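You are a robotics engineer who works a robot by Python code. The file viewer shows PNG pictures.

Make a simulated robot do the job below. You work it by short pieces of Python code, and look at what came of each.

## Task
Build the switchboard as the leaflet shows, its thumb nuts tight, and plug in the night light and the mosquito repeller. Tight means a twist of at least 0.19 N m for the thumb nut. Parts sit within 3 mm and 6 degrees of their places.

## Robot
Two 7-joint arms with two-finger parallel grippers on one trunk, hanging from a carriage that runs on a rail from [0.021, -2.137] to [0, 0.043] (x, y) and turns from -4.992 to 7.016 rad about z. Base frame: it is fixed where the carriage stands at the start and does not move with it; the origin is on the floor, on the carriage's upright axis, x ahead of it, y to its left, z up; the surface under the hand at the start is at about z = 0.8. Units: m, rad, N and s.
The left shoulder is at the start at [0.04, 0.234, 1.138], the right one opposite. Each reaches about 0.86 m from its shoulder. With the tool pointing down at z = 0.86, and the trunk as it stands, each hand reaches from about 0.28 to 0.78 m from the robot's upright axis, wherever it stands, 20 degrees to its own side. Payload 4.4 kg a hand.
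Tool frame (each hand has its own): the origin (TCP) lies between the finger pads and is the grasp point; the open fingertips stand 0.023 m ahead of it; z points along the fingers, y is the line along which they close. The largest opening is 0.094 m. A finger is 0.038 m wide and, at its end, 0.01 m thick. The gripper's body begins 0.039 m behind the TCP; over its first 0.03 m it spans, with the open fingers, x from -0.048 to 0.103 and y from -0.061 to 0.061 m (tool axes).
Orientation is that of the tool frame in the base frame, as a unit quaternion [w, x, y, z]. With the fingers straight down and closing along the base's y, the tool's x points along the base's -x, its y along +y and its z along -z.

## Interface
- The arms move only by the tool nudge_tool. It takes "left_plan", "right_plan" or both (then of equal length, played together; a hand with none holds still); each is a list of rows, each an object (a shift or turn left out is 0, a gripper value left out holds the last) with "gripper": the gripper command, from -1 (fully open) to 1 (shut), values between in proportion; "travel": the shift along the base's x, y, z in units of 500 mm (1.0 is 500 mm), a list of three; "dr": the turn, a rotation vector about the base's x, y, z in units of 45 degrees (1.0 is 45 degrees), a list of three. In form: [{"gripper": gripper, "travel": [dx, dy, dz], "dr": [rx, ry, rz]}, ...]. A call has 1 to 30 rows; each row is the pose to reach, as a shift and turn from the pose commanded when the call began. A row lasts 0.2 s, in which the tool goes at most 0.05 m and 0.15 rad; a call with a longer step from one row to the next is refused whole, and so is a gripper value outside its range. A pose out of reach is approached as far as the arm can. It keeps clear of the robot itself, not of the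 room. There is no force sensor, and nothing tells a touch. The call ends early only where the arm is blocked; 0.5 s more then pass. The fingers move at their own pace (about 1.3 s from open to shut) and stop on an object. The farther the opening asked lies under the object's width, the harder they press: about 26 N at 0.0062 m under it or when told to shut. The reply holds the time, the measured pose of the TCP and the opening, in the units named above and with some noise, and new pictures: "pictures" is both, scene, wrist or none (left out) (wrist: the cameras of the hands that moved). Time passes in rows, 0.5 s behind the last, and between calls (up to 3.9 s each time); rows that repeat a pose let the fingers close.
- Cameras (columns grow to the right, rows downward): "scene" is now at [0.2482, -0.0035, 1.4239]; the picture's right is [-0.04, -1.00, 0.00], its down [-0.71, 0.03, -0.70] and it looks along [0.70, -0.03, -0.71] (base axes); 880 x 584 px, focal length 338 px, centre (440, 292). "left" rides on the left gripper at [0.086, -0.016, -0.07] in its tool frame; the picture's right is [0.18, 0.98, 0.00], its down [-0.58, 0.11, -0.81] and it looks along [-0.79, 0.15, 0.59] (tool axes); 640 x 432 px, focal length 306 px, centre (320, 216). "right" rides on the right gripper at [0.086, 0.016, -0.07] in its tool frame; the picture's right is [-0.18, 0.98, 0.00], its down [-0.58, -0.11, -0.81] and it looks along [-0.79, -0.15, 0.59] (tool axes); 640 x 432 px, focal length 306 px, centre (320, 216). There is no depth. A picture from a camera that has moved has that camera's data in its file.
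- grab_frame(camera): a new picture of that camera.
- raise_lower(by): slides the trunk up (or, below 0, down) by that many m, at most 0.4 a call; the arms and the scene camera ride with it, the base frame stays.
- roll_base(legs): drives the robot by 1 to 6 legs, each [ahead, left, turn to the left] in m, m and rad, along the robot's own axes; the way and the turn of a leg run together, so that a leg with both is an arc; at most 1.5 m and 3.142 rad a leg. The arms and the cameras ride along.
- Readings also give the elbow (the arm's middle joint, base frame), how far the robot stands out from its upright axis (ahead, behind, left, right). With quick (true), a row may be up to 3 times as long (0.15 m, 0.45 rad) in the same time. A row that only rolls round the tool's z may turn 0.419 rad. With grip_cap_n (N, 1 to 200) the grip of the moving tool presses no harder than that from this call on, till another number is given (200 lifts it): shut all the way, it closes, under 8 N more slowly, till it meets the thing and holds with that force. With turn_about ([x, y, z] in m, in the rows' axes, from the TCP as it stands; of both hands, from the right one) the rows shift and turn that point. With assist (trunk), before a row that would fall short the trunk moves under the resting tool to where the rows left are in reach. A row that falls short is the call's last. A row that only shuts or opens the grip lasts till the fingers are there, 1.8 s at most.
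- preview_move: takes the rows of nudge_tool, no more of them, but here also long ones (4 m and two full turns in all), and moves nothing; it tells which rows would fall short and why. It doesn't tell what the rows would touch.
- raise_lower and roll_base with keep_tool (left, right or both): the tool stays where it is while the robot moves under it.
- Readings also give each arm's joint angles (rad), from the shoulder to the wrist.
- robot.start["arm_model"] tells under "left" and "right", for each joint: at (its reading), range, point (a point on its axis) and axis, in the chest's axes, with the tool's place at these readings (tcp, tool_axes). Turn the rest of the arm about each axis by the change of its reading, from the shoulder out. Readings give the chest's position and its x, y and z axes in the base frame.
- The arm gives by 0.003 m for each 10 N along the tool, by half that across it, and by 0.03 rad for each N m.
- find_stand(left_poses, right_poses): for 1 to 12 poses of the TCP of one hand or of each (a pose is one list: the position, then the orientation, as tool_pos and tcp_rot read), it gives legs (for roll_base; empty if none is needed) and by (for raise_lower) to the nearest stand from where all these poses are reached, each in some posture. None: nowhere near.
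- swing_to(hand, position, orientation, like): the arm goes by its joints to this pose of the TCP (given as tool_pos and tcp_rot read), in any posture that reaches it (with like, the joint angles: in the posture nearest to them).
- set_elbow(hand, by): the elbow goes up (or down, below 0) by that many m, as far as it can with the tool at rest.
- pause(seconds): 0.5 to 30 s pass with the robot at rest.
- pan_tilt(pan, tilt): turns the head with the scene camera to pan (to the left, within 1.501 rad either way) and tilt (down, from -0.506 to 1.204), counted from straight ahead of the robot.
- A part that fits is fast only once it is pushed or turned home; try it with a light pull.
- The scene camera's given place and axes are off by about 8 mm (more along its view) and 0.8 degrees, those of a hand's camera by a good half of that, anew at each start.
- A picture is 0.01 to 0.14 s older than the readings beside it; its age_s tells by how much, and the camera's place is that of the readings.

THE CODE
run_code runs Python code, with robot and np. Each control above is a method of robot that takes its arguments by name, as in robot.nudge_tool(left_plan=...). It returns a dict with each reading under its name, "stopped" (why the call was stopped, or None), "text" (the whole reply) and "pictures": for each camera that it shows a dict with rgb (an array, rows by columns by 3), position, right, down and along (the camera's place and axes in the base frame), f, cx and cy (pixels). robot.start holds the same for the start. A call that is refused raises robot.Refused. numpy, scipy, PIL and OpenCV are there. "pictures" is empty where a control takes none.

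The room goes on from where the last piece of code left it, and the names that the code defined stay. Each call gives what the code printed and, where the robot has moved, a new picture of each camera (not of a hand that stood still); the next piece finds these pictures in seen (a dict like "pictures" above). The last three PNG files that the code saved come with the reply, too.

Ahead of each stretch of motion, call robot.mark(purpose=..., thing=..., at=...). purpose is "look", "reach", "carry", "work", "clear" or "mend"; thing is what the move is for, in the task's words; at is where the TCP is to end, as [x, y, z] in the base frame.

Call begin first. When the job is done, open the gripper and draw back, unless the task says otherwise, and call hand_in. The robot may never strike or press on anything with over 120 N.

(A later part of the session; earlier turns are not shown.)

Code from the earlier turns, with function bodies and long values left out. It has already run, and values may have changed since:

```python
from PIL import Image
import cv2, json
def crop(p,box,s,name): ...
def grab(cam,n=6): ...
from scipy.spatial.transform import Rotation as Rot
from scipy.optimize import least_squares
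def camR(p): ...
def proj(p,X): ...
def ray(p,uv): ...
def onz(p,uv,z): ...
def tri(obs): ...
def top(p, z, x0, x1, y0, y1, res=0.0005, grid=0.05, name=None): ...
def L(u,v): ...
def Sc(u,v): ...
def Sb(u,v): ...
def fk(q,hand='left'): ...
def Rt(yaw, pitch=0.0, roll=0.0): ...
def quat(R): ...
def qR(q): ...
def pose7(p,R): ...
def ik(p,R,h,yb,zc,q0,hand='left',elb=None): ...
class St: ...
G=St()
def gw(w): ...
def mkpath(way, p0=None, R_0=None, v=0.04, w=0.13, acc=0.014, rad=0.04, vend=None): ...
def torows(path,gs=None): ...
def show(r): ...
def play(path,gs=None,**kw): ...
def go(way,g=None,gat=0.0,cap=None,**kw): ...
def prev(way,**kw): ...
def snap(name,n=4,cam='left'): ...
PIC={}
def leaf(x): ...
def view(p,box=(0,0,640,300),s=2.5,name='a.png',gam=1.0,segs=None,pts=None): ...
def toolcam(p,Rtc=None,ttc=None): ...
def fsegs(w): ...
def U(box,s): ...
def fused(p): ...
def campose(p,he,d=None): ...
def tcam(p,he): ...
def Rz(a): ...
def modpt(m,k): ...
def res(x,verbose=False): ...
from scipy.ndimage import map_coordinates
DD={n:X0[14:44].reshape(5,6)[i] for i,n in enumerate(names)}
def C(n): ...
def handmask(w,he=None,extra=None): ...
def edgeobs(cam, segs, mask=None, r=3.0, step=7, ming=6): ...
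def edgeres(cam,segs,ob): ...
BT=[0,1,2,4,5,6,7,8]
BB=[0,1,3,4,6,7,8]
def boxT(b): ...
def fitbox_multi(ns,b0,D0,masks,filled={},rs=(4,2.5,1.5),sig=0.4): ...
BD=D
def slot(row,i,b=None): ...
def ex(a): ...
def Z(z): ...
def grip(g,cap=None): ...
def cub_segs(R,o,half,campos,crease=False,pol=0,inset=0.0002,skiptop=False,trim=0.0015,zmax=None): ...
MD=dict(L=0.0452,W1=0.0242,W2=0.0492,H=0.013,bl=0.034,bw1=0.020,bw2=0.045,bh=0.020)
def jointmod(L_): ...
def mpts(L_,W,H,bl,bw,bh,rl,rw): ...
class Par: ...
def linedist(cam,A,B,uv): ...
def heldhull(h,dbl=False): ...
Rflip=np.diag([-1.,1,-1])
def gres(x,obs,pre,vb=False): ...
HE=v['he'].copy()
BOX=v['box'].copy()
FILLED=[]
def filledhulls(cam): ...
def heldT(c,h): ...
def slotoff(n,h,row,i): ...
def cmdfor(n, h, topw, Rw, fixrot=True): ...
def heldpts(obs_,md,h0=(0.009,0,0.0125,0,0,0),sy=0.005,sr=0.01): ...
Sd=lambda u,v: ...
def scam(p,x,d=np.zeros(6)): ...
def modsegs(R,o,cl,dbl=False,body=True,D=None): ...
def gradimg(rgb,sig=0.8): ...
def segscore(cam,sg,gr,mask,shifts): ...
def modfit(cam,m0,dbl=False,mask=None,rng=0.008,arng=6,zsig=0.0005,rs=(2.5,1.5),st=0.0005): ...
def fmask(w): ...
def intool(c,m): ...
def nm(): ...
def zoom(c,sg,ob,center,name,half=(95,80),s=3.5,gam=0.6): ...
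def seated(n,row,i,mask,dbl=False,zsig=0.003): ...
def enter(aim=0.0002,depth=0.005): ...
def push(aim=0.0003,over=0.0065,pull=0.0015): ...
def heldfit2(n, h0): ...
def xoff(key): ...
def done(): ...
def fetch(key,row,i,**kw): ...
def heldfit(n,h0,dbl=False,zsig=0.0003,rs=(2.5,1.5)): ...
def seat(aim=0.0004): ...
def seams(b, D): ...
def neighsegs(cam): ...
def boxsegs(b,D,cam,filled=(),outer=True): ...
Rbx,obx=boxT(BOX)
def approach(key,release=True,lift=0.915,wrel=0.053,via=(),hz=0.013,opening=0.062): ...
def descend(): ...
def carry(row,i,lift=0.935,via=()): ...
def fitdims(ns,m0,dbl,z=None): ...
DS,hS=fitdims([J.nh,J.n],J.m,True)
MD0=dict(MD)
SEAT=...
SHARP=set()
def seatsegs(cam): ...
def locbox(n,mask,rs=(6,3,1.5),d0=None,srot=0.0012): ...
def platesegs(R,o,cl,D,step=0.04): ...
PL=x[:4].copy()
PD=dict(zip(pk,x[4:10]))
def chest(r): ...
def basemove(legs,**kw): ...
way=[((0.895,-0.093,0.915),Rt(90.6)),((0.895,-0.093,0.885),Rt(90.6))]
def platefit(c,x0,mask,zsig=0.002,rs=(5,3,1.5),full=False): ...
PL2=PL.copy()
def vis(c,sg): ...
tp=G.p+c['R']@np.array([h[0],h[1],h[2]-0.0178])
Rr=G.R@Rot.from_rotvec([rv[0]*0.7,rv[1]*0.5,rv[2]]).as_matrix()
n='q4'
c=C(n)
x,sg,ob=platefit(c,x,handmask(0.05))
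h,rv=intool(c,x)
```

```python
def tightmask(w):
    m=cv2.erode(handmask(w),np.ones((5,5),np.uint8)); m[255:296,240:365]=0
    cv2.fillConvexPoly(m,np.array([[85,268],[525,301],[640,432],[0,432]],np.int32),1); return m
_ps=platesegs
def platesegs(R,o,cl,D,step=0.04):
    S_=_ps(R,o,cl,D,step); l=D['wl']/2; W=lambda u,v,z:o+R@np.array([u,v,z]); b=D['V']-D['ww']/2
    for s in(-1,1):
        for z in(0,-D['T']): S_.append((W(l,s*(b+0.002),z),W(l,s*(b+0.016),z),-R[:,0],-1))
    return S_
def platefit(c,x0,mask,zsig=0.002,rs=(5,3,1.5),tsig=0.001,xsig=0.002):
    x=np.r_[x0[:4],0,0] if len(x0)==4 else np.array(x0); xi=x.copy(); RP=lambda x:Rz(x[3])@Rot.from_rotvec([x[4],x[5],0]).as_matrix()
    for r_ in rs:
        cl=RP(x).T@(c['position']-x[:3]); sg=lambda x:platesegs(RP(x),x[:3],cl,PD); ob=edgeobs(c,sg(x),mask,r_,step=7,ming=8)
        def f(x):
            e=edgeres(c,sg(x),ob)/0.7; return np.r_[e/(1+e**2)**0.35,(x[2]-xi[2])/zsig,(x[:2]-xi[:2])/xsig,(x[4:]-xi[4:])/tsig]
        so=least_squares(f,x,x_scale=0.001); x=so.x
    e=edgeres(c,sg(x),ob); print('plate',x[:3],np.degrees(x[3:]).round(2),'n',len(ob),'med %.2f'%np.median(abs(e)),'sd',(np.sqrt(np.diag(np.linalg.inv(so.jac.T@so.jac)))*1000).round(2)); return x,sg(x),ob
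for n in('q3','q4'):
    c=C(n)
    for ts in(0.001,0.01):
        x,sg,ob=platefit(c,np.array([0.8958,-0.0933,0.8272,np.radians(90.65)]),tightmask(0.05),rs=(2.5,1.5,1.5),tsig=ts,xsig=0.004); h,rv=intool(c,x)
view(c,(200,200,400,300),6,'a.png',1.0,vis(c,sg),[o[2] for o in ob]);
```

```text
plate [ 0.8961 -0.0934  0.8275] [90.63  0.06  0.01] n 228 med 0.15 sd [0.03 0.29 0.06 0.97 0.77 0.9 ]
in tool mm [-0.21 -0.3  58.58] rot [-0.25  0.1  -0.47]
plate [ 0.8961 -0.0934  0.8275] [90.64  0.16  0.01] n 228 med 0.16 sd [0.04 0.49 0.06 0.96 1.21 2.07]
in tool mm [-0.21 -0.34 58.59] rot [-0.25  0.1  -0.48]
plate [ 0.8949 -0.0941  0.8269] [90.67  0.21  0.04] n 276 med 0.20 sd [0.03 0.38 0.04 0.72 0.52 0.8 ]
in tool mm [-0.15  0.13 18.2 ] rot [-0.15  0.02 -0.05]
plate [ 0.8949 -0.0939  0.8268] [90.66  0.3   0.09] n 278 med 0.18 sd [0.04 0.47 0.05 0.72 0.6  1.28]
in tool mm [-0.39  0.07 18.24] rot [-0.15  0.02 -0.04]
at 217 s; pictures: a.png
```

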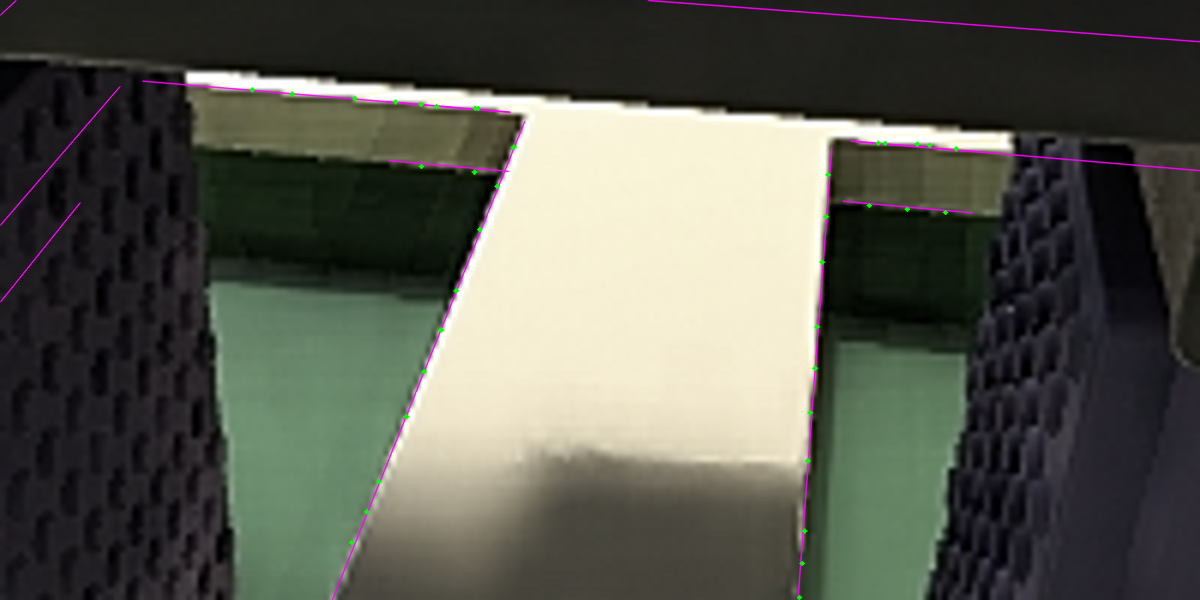

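```python
r=grip(1.0)
robot.mark(purpose='carry',thing='cover plate',at=[0.7207,0.3389,0.88])
def tplate(n,h0,tsig=0.02):
    tc=tcam(PIC[n],HE); t2=dict(tc); F=Rflip   # work in a flipped tool frame so that z is up
    t2['position']=F@tc['position']
    for k in('right','down','along'): t2[k]=F@tc[k]
    x,sg,ob=platefit(t2,h0,tightmask(PIC[n]['w']),rs=(4,2.5,1.5),tsig=tsig,xsig=0.003); return x,sg,ob,t2
if 0.031<r['left_width']<0.035:
    r=go([(np.r_[G.p[:2],0.915],G.R),((0.77,-0.05,0.925),Rt(52))],v=0.035,w=0.11,acc=0.008,rad=0.025)
    snap('q5',4); hp,sg,ob,t2=tplate('q5',np.array([0.0003,0,-0.0182,0,0,0]))
    view(t2,(0,0,640,300),2,'a.png',1.0,vis(t2,sg),[o[2] for o in ob])
```

```text
t 218.2 stopped None cmd [ 0.8955 -0.0926  0.8442] err mm [-0.6 -1.9  0.4] rot deg [ 0.14 -0.42 -0.58] w 0.033 q [1.197, 1.368, -1.257, 0.733, 1.557, -1.477, 2.173] chest z 1.0667
t 221.1 stopped None cmd [ 0.77  -0.05   0.925] err mm [ 0.3 -0.7  1.1] rot deg [ 0.1  -0.46 -0.2 ] w 0.033 q [1.321, 1.796, -1.319, 1.56, 1.618, -1.574, 1.915] chest z 1.0641
plate [ 0.0009 -0.0001 -0.0175] [0.01 0.48 0.12] n 205 med 0.19 sd [0.59 0.05 0.05 0.82 0.68 1.22]
at 221 s; pictures: scene, left, a.png
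```

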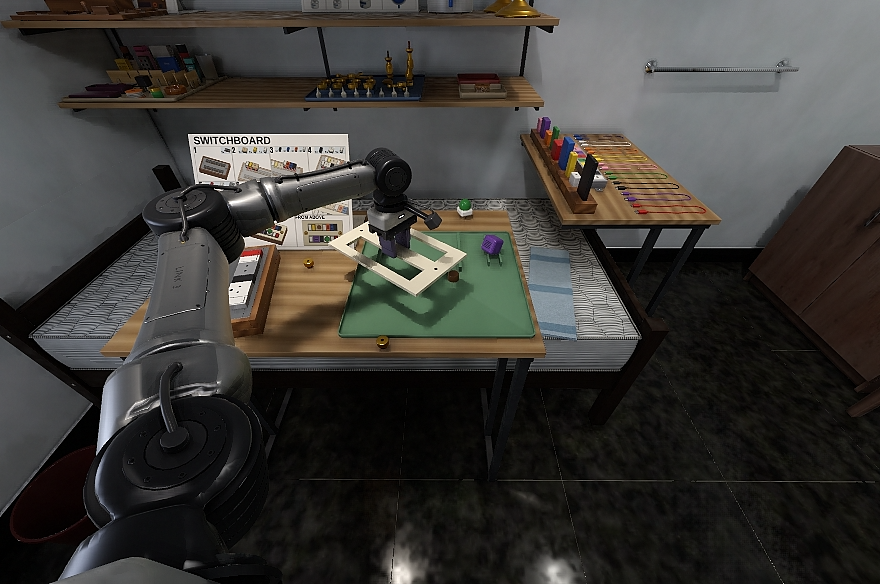

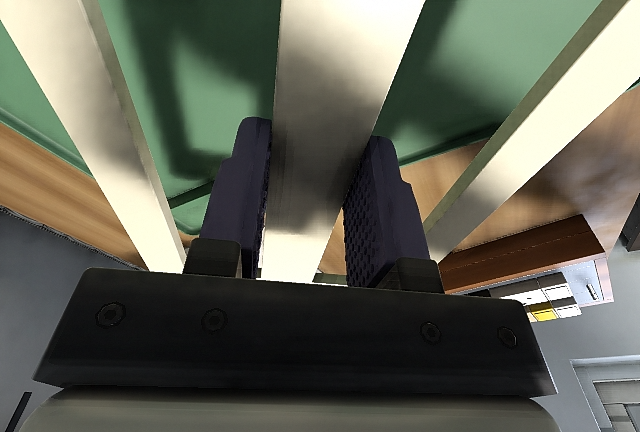

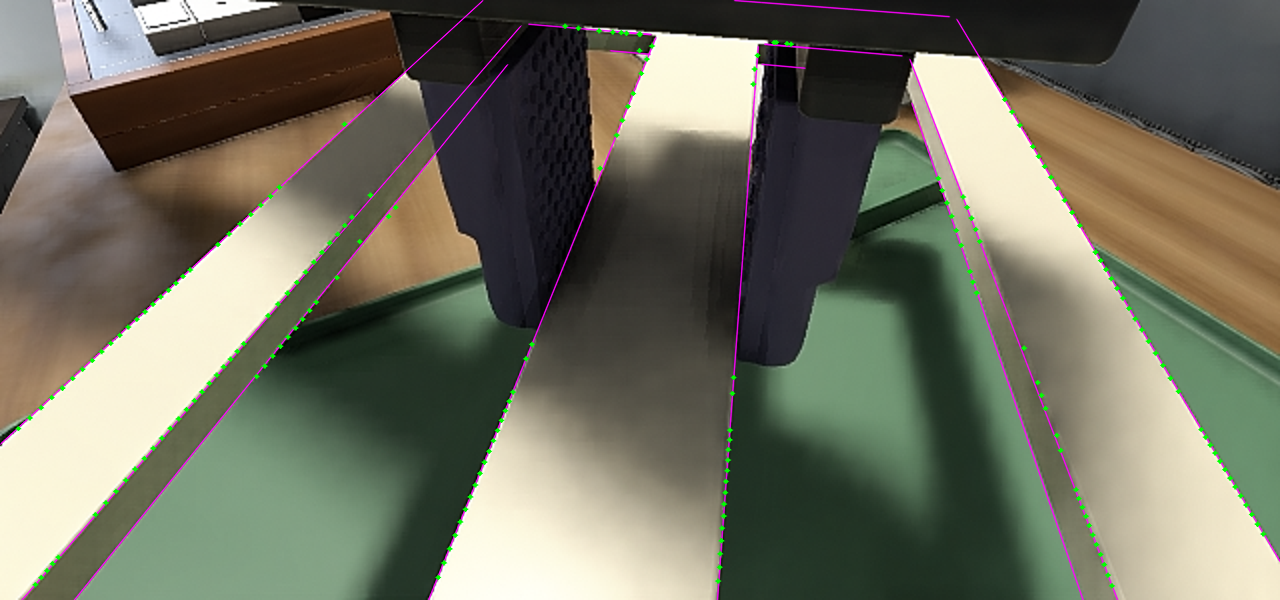

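```python
r=basemove([[0,0,0.22]])
Rb=Rt(np.degrees(BOX[3])+0.25); hv=np.array([BOX[0],BOX[1],BOX[2]+0.0235+0.0245])-np.array([0.0006,-0.0009,0])
r=go([(np.r_[hv[:2],0.925],Rb),(hv,Rb)],v=0.035,w=0.11,acc=0.008,vend=0.006,rad=0.025)
snap('q6',5); hp,sg,ob,t2=tplate('q6',np.array([0.0003,0,-0.0176,0,0.005,0]))
view(t2,(0,0,640,300),2.4,'a.png',0.8,vis(t2,sg),[o[2] for o in ob]);
```

```text
t 222.4 stopped None cmd [0.7625 0.1189 0.925 ] err mm [-0.9 -1.2  1.4] rot deg [ 0.15 -0.45 -0.27] w 0.033 q [1.319, 1.796, -1.321, 1.562, 1.618, -1.573, 1.916] chest z 1.0638
base [0.0011, 0.0032, -1.018] chest [0.0004, -0.001, 1.0638] yaw -58.29 stands out [0.646, 0.094, 0.759, 0.481]
t 225.8 stopped None cmd [0.7201 0.3397 0.8956] err mm [-0.6 -0.4  1.6] rot deg [ 0.15 -0.33  0.11] w 0.033 q [1.384, 2.169, -1.55, 1.491, 1.684, -1.442, 0.557] chest z 1.0608
plate [ 0.0005 -0.0001 -0.0174] [0.02 0.45 0.06] n 256 med 0.20 sd [0.58 0.04 0.04 0.73 0.66 1.09]
at 226 s; pictures: scene, right, left, a.png
```

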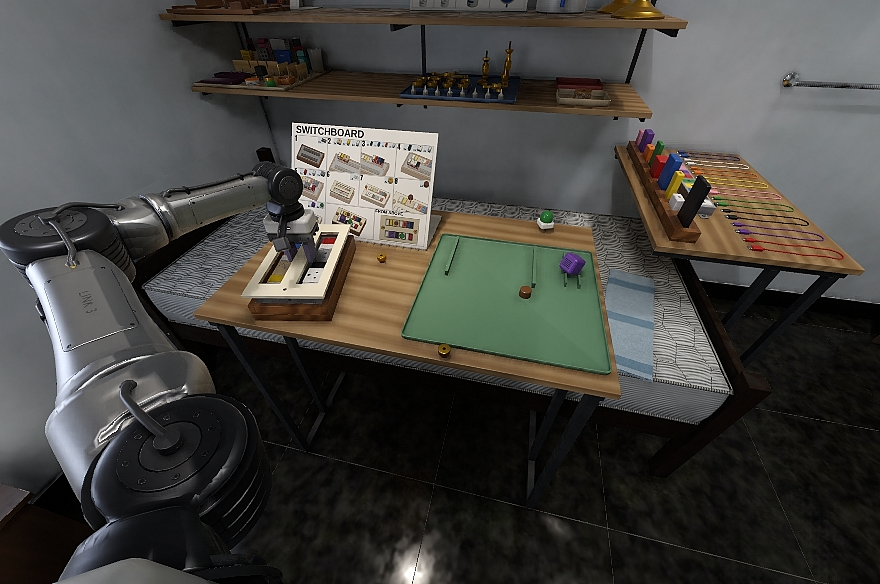

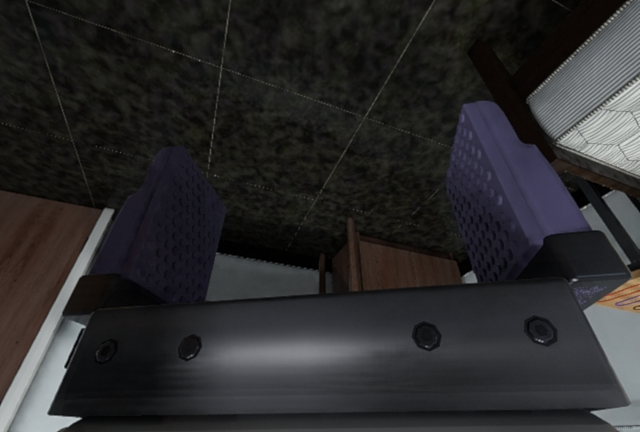

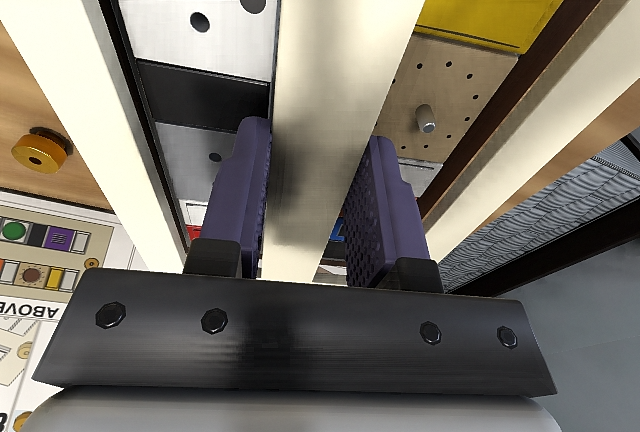

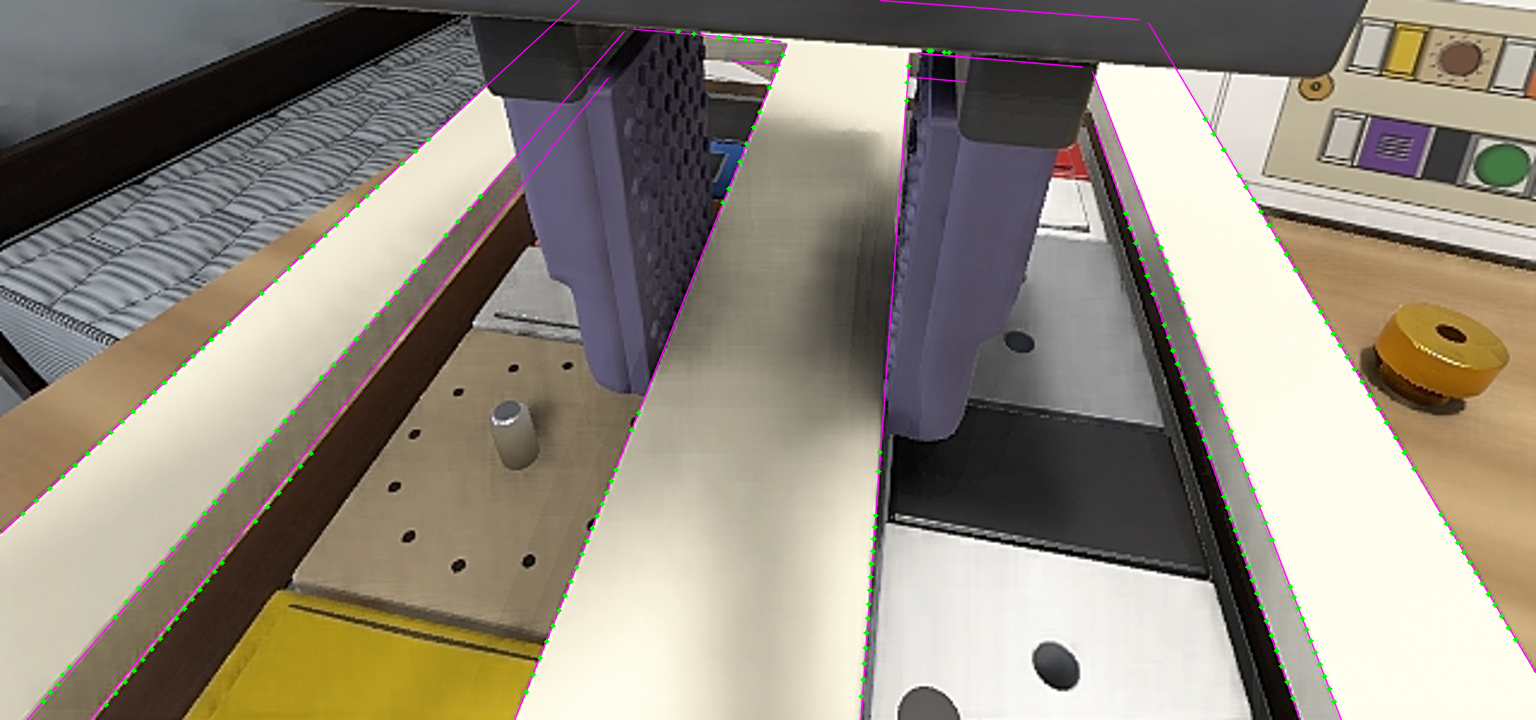

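```python
def platemask(t2,x,w):
    m=np.zeros((432,640),np.uint8); R=Rz(x[3])@Rot.from_rotvec([x[4],x[5],0]).as_matrix(); b=PD['V']-PD['ww']/2; o_=PD['V']+PD['ww']/2
    for (u0,u1,v0,v1) in [(-0.075,0.138,-b,b),(-0.075,0.138,o_,0.085),(-0.075,0.138,-0.085,-o_),(0.1007,0.138,-0.085,0.085)]:
        P_=np.array([x[:3]+R@np.array([u,v_,z]) for u in(u0,u1) for v_ in(v0,v1) for z in(0,-PD['T'])]); cv2.fillConvexPoly(m,cv2.convexHull(np.round(proj(t2,P_)).astype(np.int32)),1)
    return cv2.dilate(m,np.ones((7,7),np.uint8))|handmask(w)
def plateoff(n,hp):
    c=C(n); Rp=c['R']@Rflip@Rz(hp[3])@Rot.from_rotvec([hp[4],hp[5],0]).as_matrix(); o=c['t']+c['R']@Rflip@hp[:3]-Rp[:,2]*PD['T']
    e=Rbx.T@(o-BOX[:3]); rv=Rot.from_matrix(Rbx.T@Rp).as_rotvec(); print('plate bottom rel box mm',(e*1000).round(2),'rot',np.degrees(rv).round(2),'tool-cmd',((c['t']-G.p)*1000).round(2)); return e,rv
hp[0]=0.0004; PM=platemask(t2,hp,0.033)
sg,ob=locbox('q6',PM,rs=(4,3,1.5)); e,rv=plateoff('q6',hp); c=C('q6')
view(c,(80,0,580,290),2.6,'a.png',0.7,vis(c,sg),[o[2] for o in ob]);
```

```text
locbox [-1.03  0.3  -0.87  0.11  1.34  2.49] sd [0.11 0.11 0.11] n 21 66 med 0.16 0.28, >1px: 11
plate bottom rel box mm [-1.52  1.41 24.18] rot [ 0.46 -0.06  0.54] tool-cmd [-1.63  0.07  0.76]
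at 226 s; pictures: a.png
```

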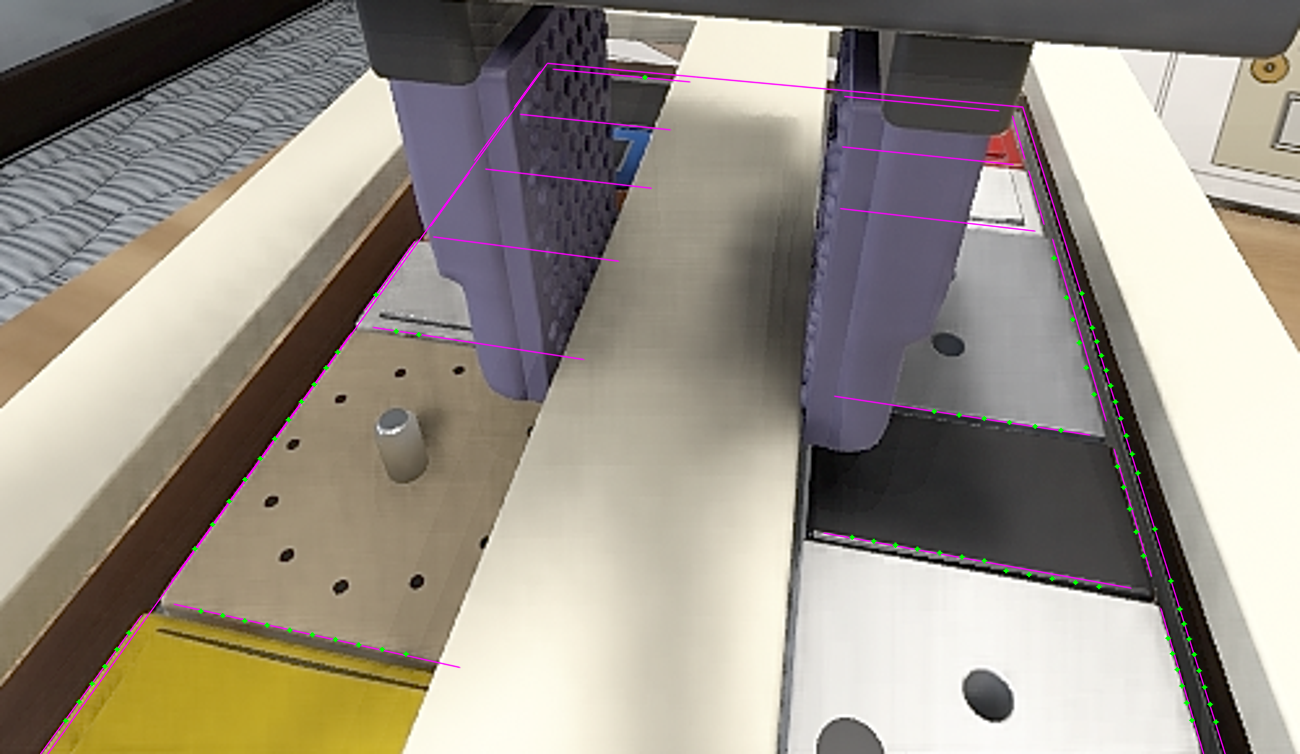

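```python
def blob(c,X,rad,nrm=None):
    # centre of a dark disc on a horizontal plane, measured in a rectified patch; returns world point on that plane
    S_=2.0*rad; N=61; g=np.linspace(-S_,S_,N); A,B=np.meshgrid(g,g,indexing='ij'); X=np.array(X,float)
    for it in range(3):
        Pw=X+np.stack([A,B,0*A],-1); uv=proj(c,Pw)
        if uv[...,0].min()<0 or uv[...,1].min()<0 or uv[...,0].max()>639 or uv[...,1].max()>431: 
            if uv[N//4:-N//4,N//4:-N//4].min()<1 or uv[N//4:-N//4,N//4:-N//4,0].max()>638: return None
        im=map_coordinates(c['rgb'].astype(float).mean(2),[uv[...,1]-0.5,uv[...,0]-0.5],order=1,mode='nearest'); rr_=np.hypot(A,B)
        ring=(rr_>1.55*rad)&(rr_<2*rad); M=np.c_[np.ones(ring.sum()),A[ring],B[ring]]; co=np.linalg.lstsq(M,im[ring],rcond=None)[0]; bg=co[0]+co[1]*A+co[2]*B
        d=1-im/np.maximum(bg,1); lv=np.percentile(d[rr_<0.8*rad],30)
        if lv<0.1 and it>0: return None
        w=np.clip((d-0.25*max(lv,0.1))/(0.5*max(lv,0.1)),0,1)*(rr_<1.7*rad)
        if w.sum()<5: return None
        X=X+np.array([(w*A).sum(),(w*B).sum(),0])/w.sum()
    return X,np.sqrt(w.sum()*(g[1]-g[0])**2/np.pi)
pk_={k:PIC[k]['cmd'][0] for k in PIC if k[0]=='p'}
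def near(p,tol=0.004): return [k for k in pk_ if np.linalg.norm(pk_[k][:2]-p[:2])<tol]
nB=near(np.array([0.732,0.3835])); print(nB)
tan0=slot(0,2)+Z(0.0136); res_=[]
for n in nB:
    c=C(n); pts=[]
    for k in range(12):
        a=np.radians(15+30*k); X=tan0+Rbx@np.array([0.0185*np.cos(a),0.0185*np.sin(a),0]); b=blob(c,X,0.0012)
        if b is not None: pts.append((a,Rbx.T@(b[0]-tan0),b[1]))
    A=np.array([[1,0,np.cos(a)] for a,_,_ in pts]+[[0,1,np.sin(a)] for a,_,_ in pts]); y=np.r_[[q[0] for _,q,_ in pts],[q[1] for _,q,_ in pts]]
    so=np.linalg.lstsq(A,y,rcond=None)[0]; print(n,len(pts),so*1000,np.abs(A@so-y).max()*1000,np.mean([r_ for _,_,r_ in pts])*1000)
for pp,zz,yaw in (((0.7868,-0.2864),0.8399,-116.2),((0.6993,-0.3079),0.8397,-89.5)):
    n=near(np.array(pp),0.0005)[-1]; c=C(n); MD.update(DS); m,_,_=modfit(c,np.array([*pp,zz,np.radians(yaw)]),True,fmask(0.056),zsig=0.002); MD.update(MD0)
    for q,rad in (((0.0095,0,0),0.0025),((-0.0095,0,0),0.0025),((0,0.0155,0),0.0036)):
        b=blob(c,m[:3]+Rz(m[3])@np.array(q),rad); print(n,None if b is None else (Rz(m[3]).T@(b[0]-m[:3])*1000,b[1]*1000))
```

```text
['p13', 'p14', 'p15']
Traceback (most recent call last):
  File "code82", line 27, in <module>
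    so=np.linalg.lstsq(A,y,rcond=None)[0]; print(n,len(pts),so*1000,np.abs(A@so-y).max()*1000,np.mean([r_ for _,_,r_ in pts])*1000)
       ~~~~~~~~~~~~~~~^^^^^^^^^^^^^^^^
numpy.linalg.LinAlgError: 1-dimensional array given. Array must be two-dimensional
at 226 s; pictures: none, as the robot has not moved
```

```python
def rect(c,o,R,hu,hv,res=0.0001,name=None,gam=0.8):
    us=np.arange(hu,-hu,-res); vs=np.arange(hv,-hv,-res); A,B=np.meshgrid(us,vs,indexing='ij')
    uv=proj(c,o+A[...,None]*R[:,0]+B[...,None]*R[:,1]).astype(np.float32)-0.5
    im=cv2.remap((255*(c['rgb']/255.)**gam).astype(np.uint8),uv[...,0],uv[...,1],cv2.INTER_CUBIC)
    for u in np.arange(-0.1,0.1001,0.01):
        for v_ in np.arange(-0.1,0.1001,0.01): cv2.drawMarker(im,(int(round((hv-v_)/res)),int(round((hu-u)/res))),(255,0,255) if abs(u)+abs(v_)>1e-6 else (0,255,0),cv2.MARKER_CROSS,9,1)
    if name: Image.fromarray(im).save(name)
    return im
Image.fromarray(np.hstack([rect(C(n),tan0,Rbx,0.027,0.025) for n in ('p15','q6')])).save('a.png')
```

```text
at 226 s; pictures: a.png
```

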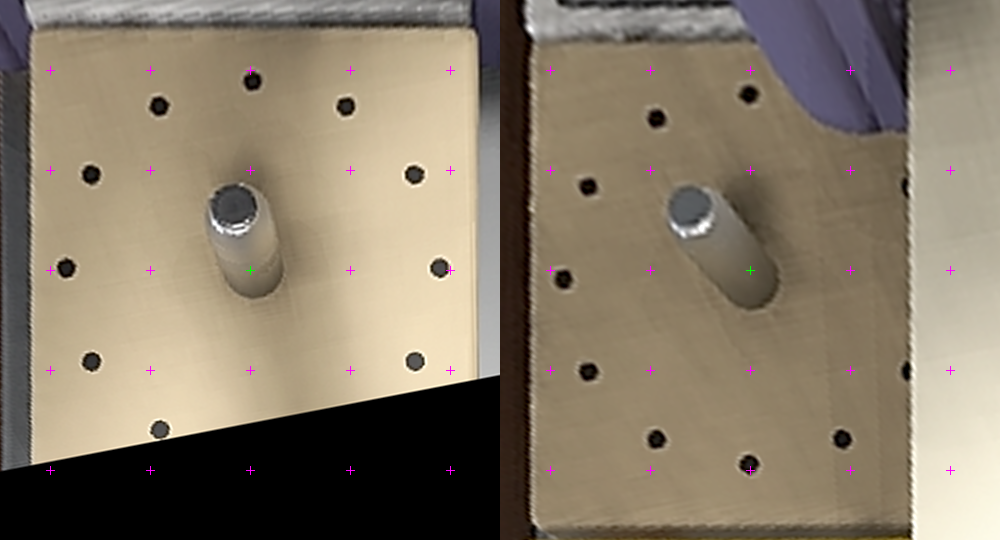

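```python
for zz in (0.0136,0.0140):
  for n in nB:
    c=C(n); pts=[]; t0=slot(0,2)+Z(zz)
    for k in range(12):
        a=np.radians(30*k); b=blob(c,t0+Rbx@np.array([0.0187*np.cos(a),0.0187*np.sin(a),0]),0.001)
        if b is not None: pts.append((a,Rbx.T@(b[0]-t0),b[1]))
    A=np.array([[1,0,np.cos(a)] for a,_,_ in pts]+[[0,1,np.sin(a)] for a,_,_ in pts]); y=np.r_[[q[0] for _,q,_ in pts],[q[1] for _,q,_ in pts]]
    so=np.linalg.lstsq(A,y,rcond=None)[0]; print(zz,n,len(pts),so*1000,(np.abs(A@so-y).max()*1000).round(2))
for pp,zz,yaw in (((0.7868,-0.2864),0.8399,-116.2),((0.6993,-0.3079),0.8397,-89.5)):
    n=near(np.array(pp),0.0005)[-1]; c=C(n); MD.update(DS); m,_,_=modfit(c,np.array([*pp,zz,np.radians(yaw)]),True,fmask(0.056),zsig=0.002); MD.update(MD0)
    for q,rad in (((0.0095,0,0),0.0025),((-0.0095,0,0),0.0025),((0,0.0155,0),0.0036)):
        b=blob(c,m[:3]+Rz(m[3])@np.array(q),rad); print(n,None if b is None else (Rz(m[3]).T@(b[0]-m[:3])*1000,b[1]*1000))
    if yaw<-100:
        for k in range(12): pass
n='p7'; c=C(n); m,_,_=modfit(c,np.array([0.7001,-0.091,0.8395,np.radians(-9.56)]),True,fmask(0.062),zsig=0.002)
print(np.round([Rz(m[3]).T@(blob(c,m[:3]+Rz(m[3])@np.array([0.0187*np.cos(a),0.0187*np.sin(a),0]),0.001)[0]-m[:3])*1000 for a in np.radians([0,90,180,270])],2))
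```

```text
0.0136 p13 6 [ 0.2788 -0.0337 18.6845] 0.03
0.0136 p14 8 [ 0.2883 -0.0418 18.6935] 0.03
0.0136 p15 9 [ 0.2269 -0.2519 18.6743] 0.04
0.014 p13 7 [ 0.129  -0.0834 18.6195] 0.03
0.014 p14 8 [ 0.1197 -0.0976 18.6163] 0.03
0.014 p15 9 [ 0.0232 -0.3161 18.5801] 0.04
modfit [ 0.787  -0.2869  0.8398] yaw -116.18 score 4.54 n 102 med 0.06 moved [ 0.2 -0.5 -0.1]
p37 (array([ 9.594 , -0.0869,  0.    ]), np.float64(2.6916548319509905))
p37 (array([-9.7691, -0.0201,  0.    ]), np.float64(2.682945080464915))
p37 (array([ 0.4325, 15.7357,  0.    ]), np.float64(3.7881068582221666))
modfit [ 0.7004 -0.3076  0.8391] yaw -89.45 score 4.54 n 102 med 0.06 moved [ 1.1  0.3 -0.6]
p47 (array([9.4691, 0.0012, 0.    ]), np.float64(2.697606287890692))
p47 (array([-9.6888, -0.0356,  0.    ]), np.float64(2.718044036728137))
p47 None
modfit [ 0.7001 -0.091   0.8395] yaw -9.56 score 4.29 n 98 med 0.12 moved [-0. -0.  0.]
[[ 19.16   0.19   0.  ]
 [  0.55  18.89   0.  ]
 [-18.15   0.19   0.  ]
 [  0.52 -18.47   0.  ]]
at 226 s; pictures: none, as the robot has not moved
```

```python
LM={'d%d'%k:(np.array([-0.025+0.00009+0.0186*np.cos(k*np.pi/6),0.04-0.00017+0.0186*np.sin(k*np.pi/6),0.0140]),0.001,0.3) for k in range(12)}
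USESEAM=False
def seatsegs(cam):
    S_=[]; R,o=boxT(BOX)
    for (row,i),(du,dv) in SEAT.items():
        if (row,i) not in FILLED: continue
        D=DS if (row,i) in SHARP else MD0; bs=(BT,BB)[row]; W=(D['W2'] if bs[i+1]-bs[i]==2 else MD0['W1'])/2; L_=D['L']/2
        s_=slot(row,i)+R@np.array([du/1000,dv/1000,D['H']]); c=R.T@(cam['position']-s_); P_=lambda a,b:s_+R@np.array([a,b,0])
        for sv in(-1,1):
            if sv*c[1]<L_: S_.append((P_(-W+0.002,sv*L_),P_(W-0.002,sv*L_),sv*R[:,1],0))
    return S_
def lmobs(c,mask,keys=None):
    R,o=boxT(BOX); out=[]
    for k,(X,rad,sg_) in LM.items():
        if keys is not None and k not in keys: continue
        Xw=o+R@X
        if (Xw-c['position'])@c['along']<0.03: continue
        ring=Xw+1.8*rad*np.array([[np.cos(a),np.sin(a),0] for a in np.arange(8)*np.pi/4]); u=proj(c,ring)
        if u.min()<1 or u[:,0].max()>638 or u[:,1].max()>430 or mask[u[:,1].astype(int),u[:,0].astype(int)].any(): continue
        b=blob(c,Xw,rad)
        if b is not None and 0.7*rad<b[1]<1.35*rad: out.append((k,Xw,proj(c,b[0]),sg_,b[0]))
    return out
def locbox(n,mask,rs=(4,2.5,1.5,1.5),d0=None,srot=0.0015,segf=None,quiet=False):
    p=PIC[n]; d=np.array([-0.0005,0.0002,-0.0003,0,0,0]) if d0 is None else np.array(d0,float)
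    for k,r_ in enumerate(rs):
        pre=campose(p,HE,d); lo=lmobs(pre,mask)
        if segf is None:
            sg=boxsegs(BOX,BD,pre,FILLED); ob=edgeobs(pre,sg,mask|filledhulls(pre),r_); n1=len(ob)
            if k>0: s2=seatsegs(pre); ob+=[(o[0]+len(sg),)+o[1:] for o in edgeobs(pre,s2,mask,min(r_,2.0),step=10)]; sg=sg+s2
        else: sg=segf(pre); ob=edgeobs(pre,sg,mask,r_,step=9); n1=len(ob)
        wt=np.where(np.arange(len(ob))<n1,0.7,1.4)
        def f(d):
            c=campose(p,HE,d); e=np.r_[edgeres(c,sg,ob)/wt,np.ravel([(proj(c,a[1])-a[2])/a[3] for a in lo])]
            return np.r_[e/(1+(e/1.0)**2)**0.3,(d[:3]-[-0.0005,0.0002,-0.0003])/0.001,(d[3:5]-[-0.0005,0.0005])/srot,d[5]/0.003]
        sol=least_squares(f,d,x_scale=0.001); d=sol.x
    DD[n]=d; c=C(n); e=edgeres(c,sg,ob); sd=np.sqrt(np.diag(np.linalg.inv(sol.jac.T@sol.jac)))
    if not quiet: print('locbox',(d*1000).round(2),'sd',(sd[:3]*1000).round(2),'n',n1,len(e)-n1,'med %.2f'%(np.median(abs(e)) if len(e) else 0),'lm',len(lo),'%.2f'%(max([np.abs(proj(c,a[1])-a[2]).max() for a in lo]+[0])))
    return sg,ob
F0=list(FILLED); acc={}
for n,nf in [(k,9) for k in near(np.array([0.725,0.2995]))]+[(k,10) for k in near(np.array([0.7553,0.3066]))]+[(k,11) for k in near(np.array([0.799,0.3165]))]:
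    FILLED[:]=F0[:nf]; mk_=handmask(0.0441,extra=heldhull([0.008,0,0.013])+heldhull([0.001,0,0.013],nf==10)); locbox(n,mk_,d0=DD[n]); c=C(n)
    for k,X,rad in (('w1',(-0.05-0.0096,-0.04,0.0137),0.0027),('w2',(-0.05+0.0096,-0.04,0.0137),0.0027),('we',(-0.05,-0.0243,0.0141),0.0038),('g1',(0.025-0.0096,-0.04,0.0137),0.0027),('g2',(0.025+0.0096,-0.04,0.0137),0.0027)):
        if k[0]=='g' and nf<11: continue
        Xw=obx+Rbx@np.array(X); u=proj(c,Xw)
        if (Xw-c['position'])@c['along']>0.03 and 15<u[1]<110 and 0<u[0]<640:
            b=blob(c,Xw,rad)
            if b is not None: print('   ',n,k,((Rbx.T@(b[0]-obx)-X)*1000).round(2),round(b[1]*1000,2))
FILLED[:]=F0
sg,ob=locbox('q6',PM); e,rv=plateoff('q6',hp)
```

```text
locbox [-0.83  0.06  0.05 -0.67 -1.09  0.05] sd [0.14 0.12 0.09] n 42 38 med 0.11 lm 12 0.38
    p43 w2 [-0.03 -0.16  0.  ] 2.8
    p43 we [ 0.21 -0.4   0.  ] 3.72
locbox [-0.43  0.16 -0.49 -1.02 -1.52 -0.25] sd [0.14 0.11 0.09] n 40 40 med 0.11 lm 12 0.45
    p44 w2 [-0.15 -0.15  0.  ] 2.78
    p44 we [ 0.14 -0.37  0.  ] 3.72
locbox [ 0.05  0.74 -1.19 -1.37 -0.56 -1.1 ] sd [0.14 0.11 0.08] n 46 40 med 0.11 lm 12 1.08
    p45 w1 [ 0.14 -0.07  0.  ] 2.77
    p45 w2 [-0.14 -0.06  0.  ] 2.76
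    p45 we [ 0.15 -0.35  0.  ] 3.73
locbox [-0.27  0.85 -0.32 -0.52 -2.    2.23] sd [0.13 0.13 0.1 ] n 25 30 med 0.20 lm 8 0.65
locbox [ 0.59  0.46 -1.41 -0.68 -1.93  0.52] sd [0.12 0.12 0.09] n 25 29 med 0.19 lm 7 0.53
locbox [ 0.33 -0.04  0.13 -1.08 -1.13 -2.08] sd [0.11 0.11 0.07] n 42 25 med 0.12 lm 6 0.68
locbox [ 0.17  0.08 -1.11 -1.07  0.11 -0.66] sd [0.71 0.22 0.2 ] n 15 31 med 0.29 lm 0 0.00
    p53 g2 [-0.15  0.03  0.  ] 2.8
locbox [-0.48  0.52  0.02 -0.97  0.43 -0.65] sd [0.33 0.13 0.17] n 28 36 med 0.22 lm 0 0.00
    p54 g2 [ 0.11 -0.01  0.  ] 2.79
locbox [-0.14  0.31 -0.73 -1.47  0.3  -0.91] sd [0.34 0.13 0.14] n 28 40 med 0.18 lm 0 0.00
    p55 g1 [0.53 0.12 0.  ] 2.82
    p55 g2 [0.3  0.01 0.  ] 2.8
locbox [ 0.03  0.4  -0.89  1.11  0.95  1.34] sd [0.08 0.13 0.09] n 21 38 med 0.27 lm 7 0.38
plate bottom rel box mm [-0.45  1.29 24.16] rot [ 0.51 -0.1   0.47] tool-cmd [-0.57  0.17  0.74]
at 226 s; pictures: none, as the robot has not moved
```

```python
LM.update({'w1':(np.array([-0.0596,-0.0401,0.0137]),0.0027,0.5),'w2':(np.array([-0.0405,-0.0401,0.0137]),0.0027,0.5),'we':(np.array([-0.04985,-0.02467,0.0141]),0.0037,0.5),'g1':(np.array([0.0156,-0.04,0.0137]),0.0027,0.6),'g2':(np.array([0.0347,-0.04,0.0137]),0.0027,0.6)})
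sg,ob=locbox('q6',PM); e,rv=plateoff('q6',hp)
dR=Rot.from_rotvec(-Rbx@(rv*np.array([0.7,0.5,1.0]))).as_matrix(); arm=-Z(0.0245)
tp=G.p-Rbx@np.array([e[0],e[1],e[2]-0.0205])-(dR@arm-arm)
r=play([(tp,dR@G.R,0),(tp,dR@G.R,0)])
snap('q7',4); sg,ob=locbox('q7',PM); e,rv=plateoff('q7',hp)
```

```text
locbox [ 0.04  0.39 -0.88  1.19  0.99  1.6 ] sd [0.07 0.1  0.08] n 21 38 med 0.29 lm 8 0.37
plate bottom rel box mm [-0.44  1.29 24.17] rot [ 0.51 -0.1   0.49] tool-cmd [-0.56  0.16  0.75]
t 226.4 stopped None cmd [0.7208 0.3387 0.892 ] err mm [ 0.5 -0.9  1.6] rot deg [-0.27 -0.5  -0.08] w 0.033 q [1.393, 2.164, -1.56, 1.485, 1.691, -1.431, 0.541] chest z 1.0608
locbox [-0.48  0.65 -1.    1.58  1.21  4.19] sd [0.07 0.1  0.08] n 26 39 med 0.34 lm 9 0.31
plate bottom rel box mm [ 0.59 -0.93 20.61] rot [-0.1  -0.16 -0.09] tool-cmd [ 0.14 -0.51  0.86]
at 226 s; pictures: scene, left
```

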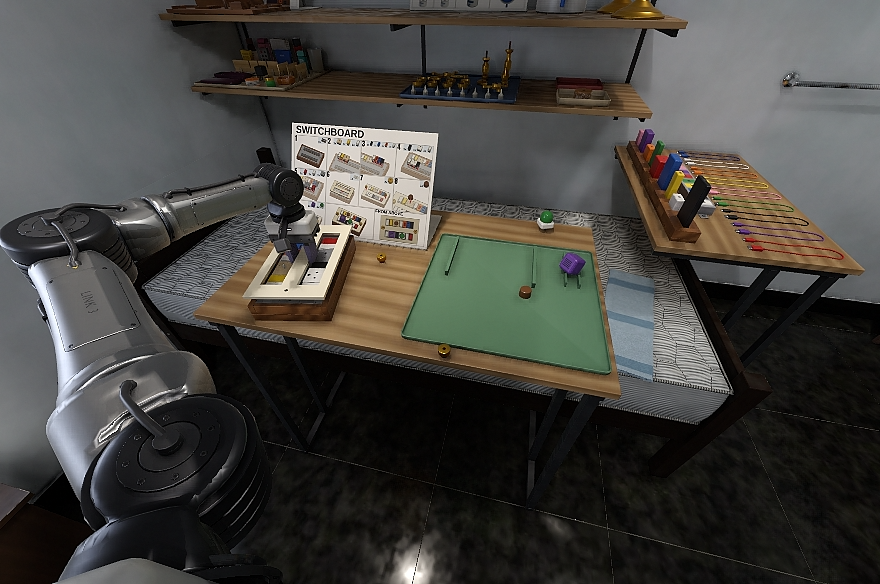

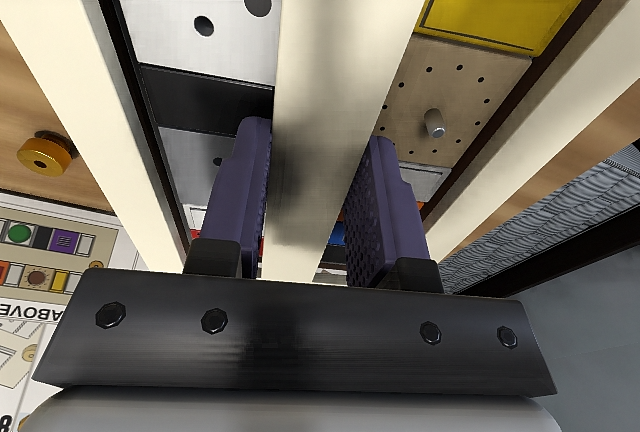

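```python
t1=G.p-Rbx@np.array([e[0]*0.65,e[1]*0.65,0.0]); dz=e[2]-0.0130
r=play([(t1-Z(0.001),G.R,0),(t1-Z(0.0035),G.R,0),(t1-Z(0.006),G.R,0),(t1-Z(dz),G.R,0)])
snap('q8',4); hp2,sg2,ob2,t2=tplate('q8',hp); hp2[0]=hp[0]; sg,ob=locbox('q8',PM); e,rv=plateoff('q8',hp2)
PIC['s5']=grab('scene',2); crop(PIC['s5'],(230,200,380,330),7,'a.png')
```

```text
t 227.6 stopped None cmd [0.7203 0.3392 0.8844] err mm [-0.2 -0.8  2.3] rot deg [-0.27 -0.5  -0.08] w 0.033 q [1.398, 2.166, -1.583, 1.485, 1.691, -1.414, 0.538] chest z 1.0608
plate [ 0.0005 -0.0001 -0.0174] [0.04 0.44 0.07] n 272 med 0.20 sd [0.49 0.04 0.04 0.69 0.66 0.99]
locbox [-0.77  0.31 -1.15 -0.43  0.24  1.75] sd [0.1  0.14 0.21] n 0 0 med 0.00 lm 9 0.65
plate bottom rel box mm [-0.71  0.19 13.7 ] rot [-0.32 -0.16 -0.13] tool-cmd [-0.88 -0.13  1.58]
at 228 s; pictures: scene, left, a.png
```

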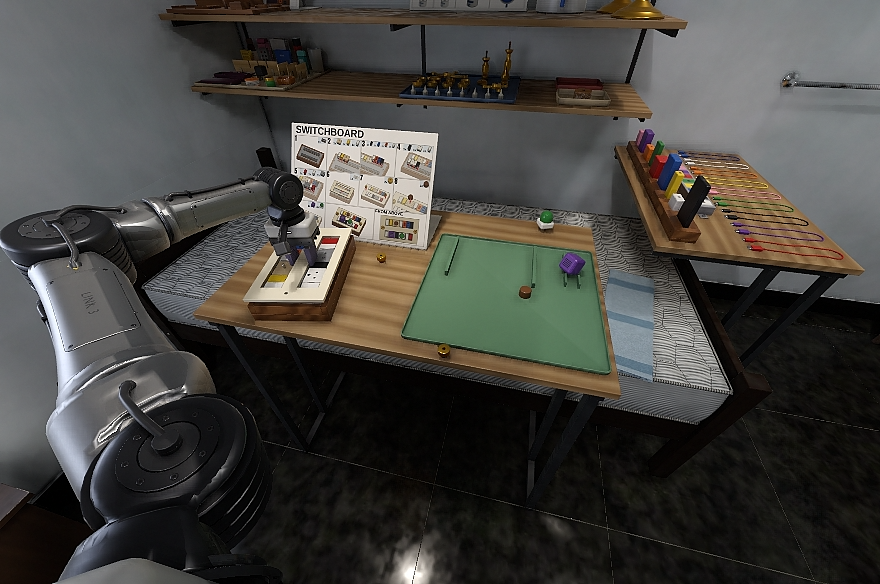

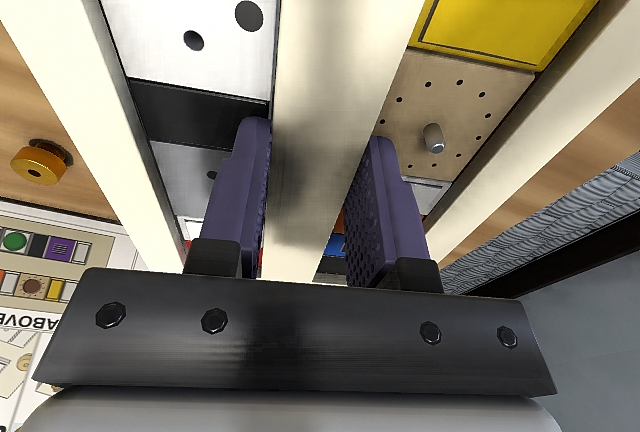

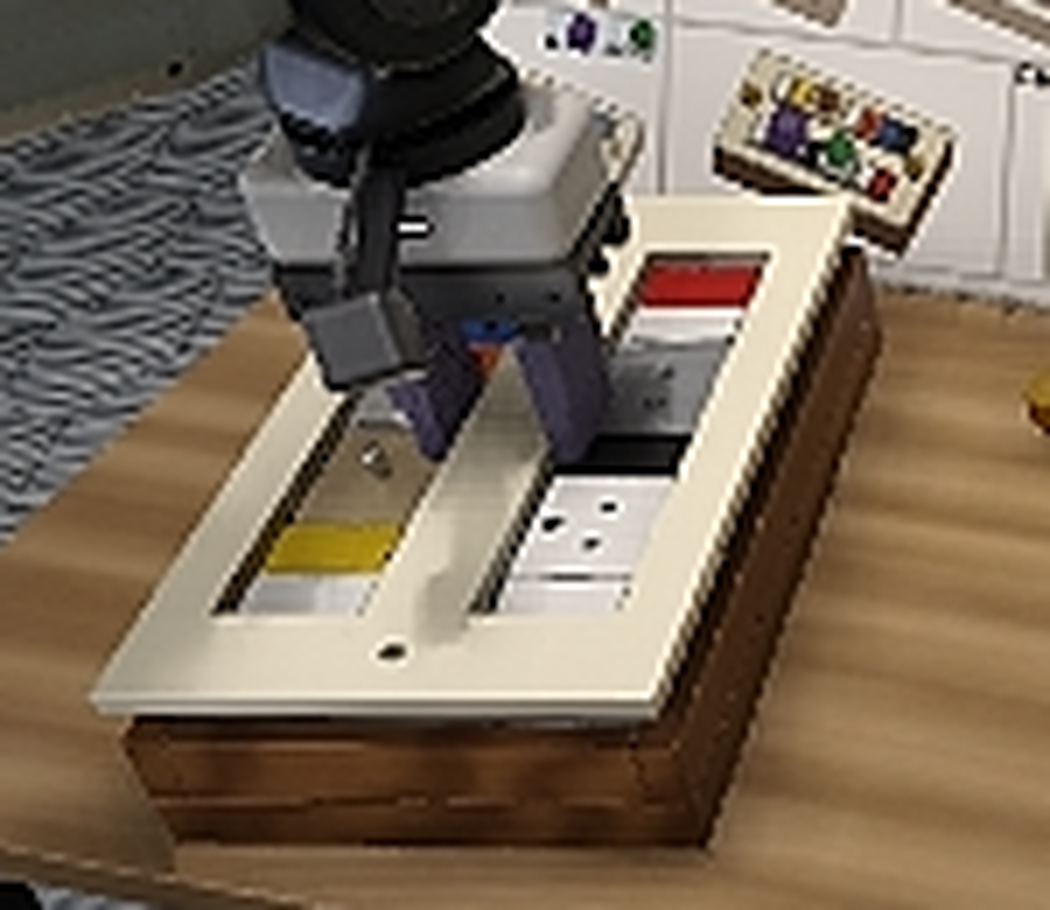

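```python
t1=G.p+Rbx@np.array([0.0004,-0.0001,-0.0014])
r=play([(t1,G.R,0),(t1,G.R,0),(t1,G.R,0)],[1.0,1.0,gw(0.039)])
n='q9'; snap(n,4); sg,ob=locbox(n,PM|handmask(0.039)); c=C(n)
best=None
for z0 in (0.007,0.0105,0.014,0.0175,0.0205):
    x,sg,ob=platefit(c,np.array([BOX[0],BOX[1],BOX[2]+z0,BOX[3],0,0]),tightmask(0.039),rs=(4,2.5,1.5),tsig=0.02,zsig=0.003,xsig=0.0007)
    print('   top above box %.1f'%((x[2]-BOX[2])*1000))
PIC['s6']=grab('scene',2); crop(PIC['s6'],(230,200,380,330),7,'a.png')
```

```text
t 228.7 stopped None cmd [0.7207 0.3392 0.883 ] err mm [ 0.9 -0.   1.7] rot deg [-0.2  -0.15  0.03] w 0.0389 q [1.396, 2.162, -1.587, 1.482, 1.691, -1.414, 0.539] chest z 1.0608
locbox [-0.22  0.24 -0.22 -0.43  0.27  1.84] sd [0.1  0.15 0.22] n 0 0 med 0.00 lm 9 0.80
plate [0.7206 0.3386 0.855 ] [12.75  0.17  0.07] n 149 med 0.13 sd [0.65 0.15 0.05 0.93 0.78 1.62]
   top above box 7.3
plate [0.7212 0.3392 0.8601] [12.73 -0.51 -0.02] n 106 med 0.28 sd [0.56 0.14 0.09 1.26 1.74 2.5 ]
   top above box 12.5
plate [0.7212 0.3392 0.8601] [12.75 -0.52 -0.02] n 107 med 0.29 sd [0.56 0.14 0.09 1.24 1.74 2.48]
   top above box 12.5
plate [0.7216 0.3397 0.8674] [12.64 -0.79  0.09] n 104 med 0.33 sd [0.57 0.14 0.1  1.33 1.62 2.13]
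   top above box 19.8
plate [0.7215 0.3397 0.8674] [12.65 -0.8   0.09] n 103 med 0.33 sd [0.58 0.14 0.1  1.35 1.62 2.13]
   top above box 19.8
at 229 s; pictures: scene, left, a.png
```

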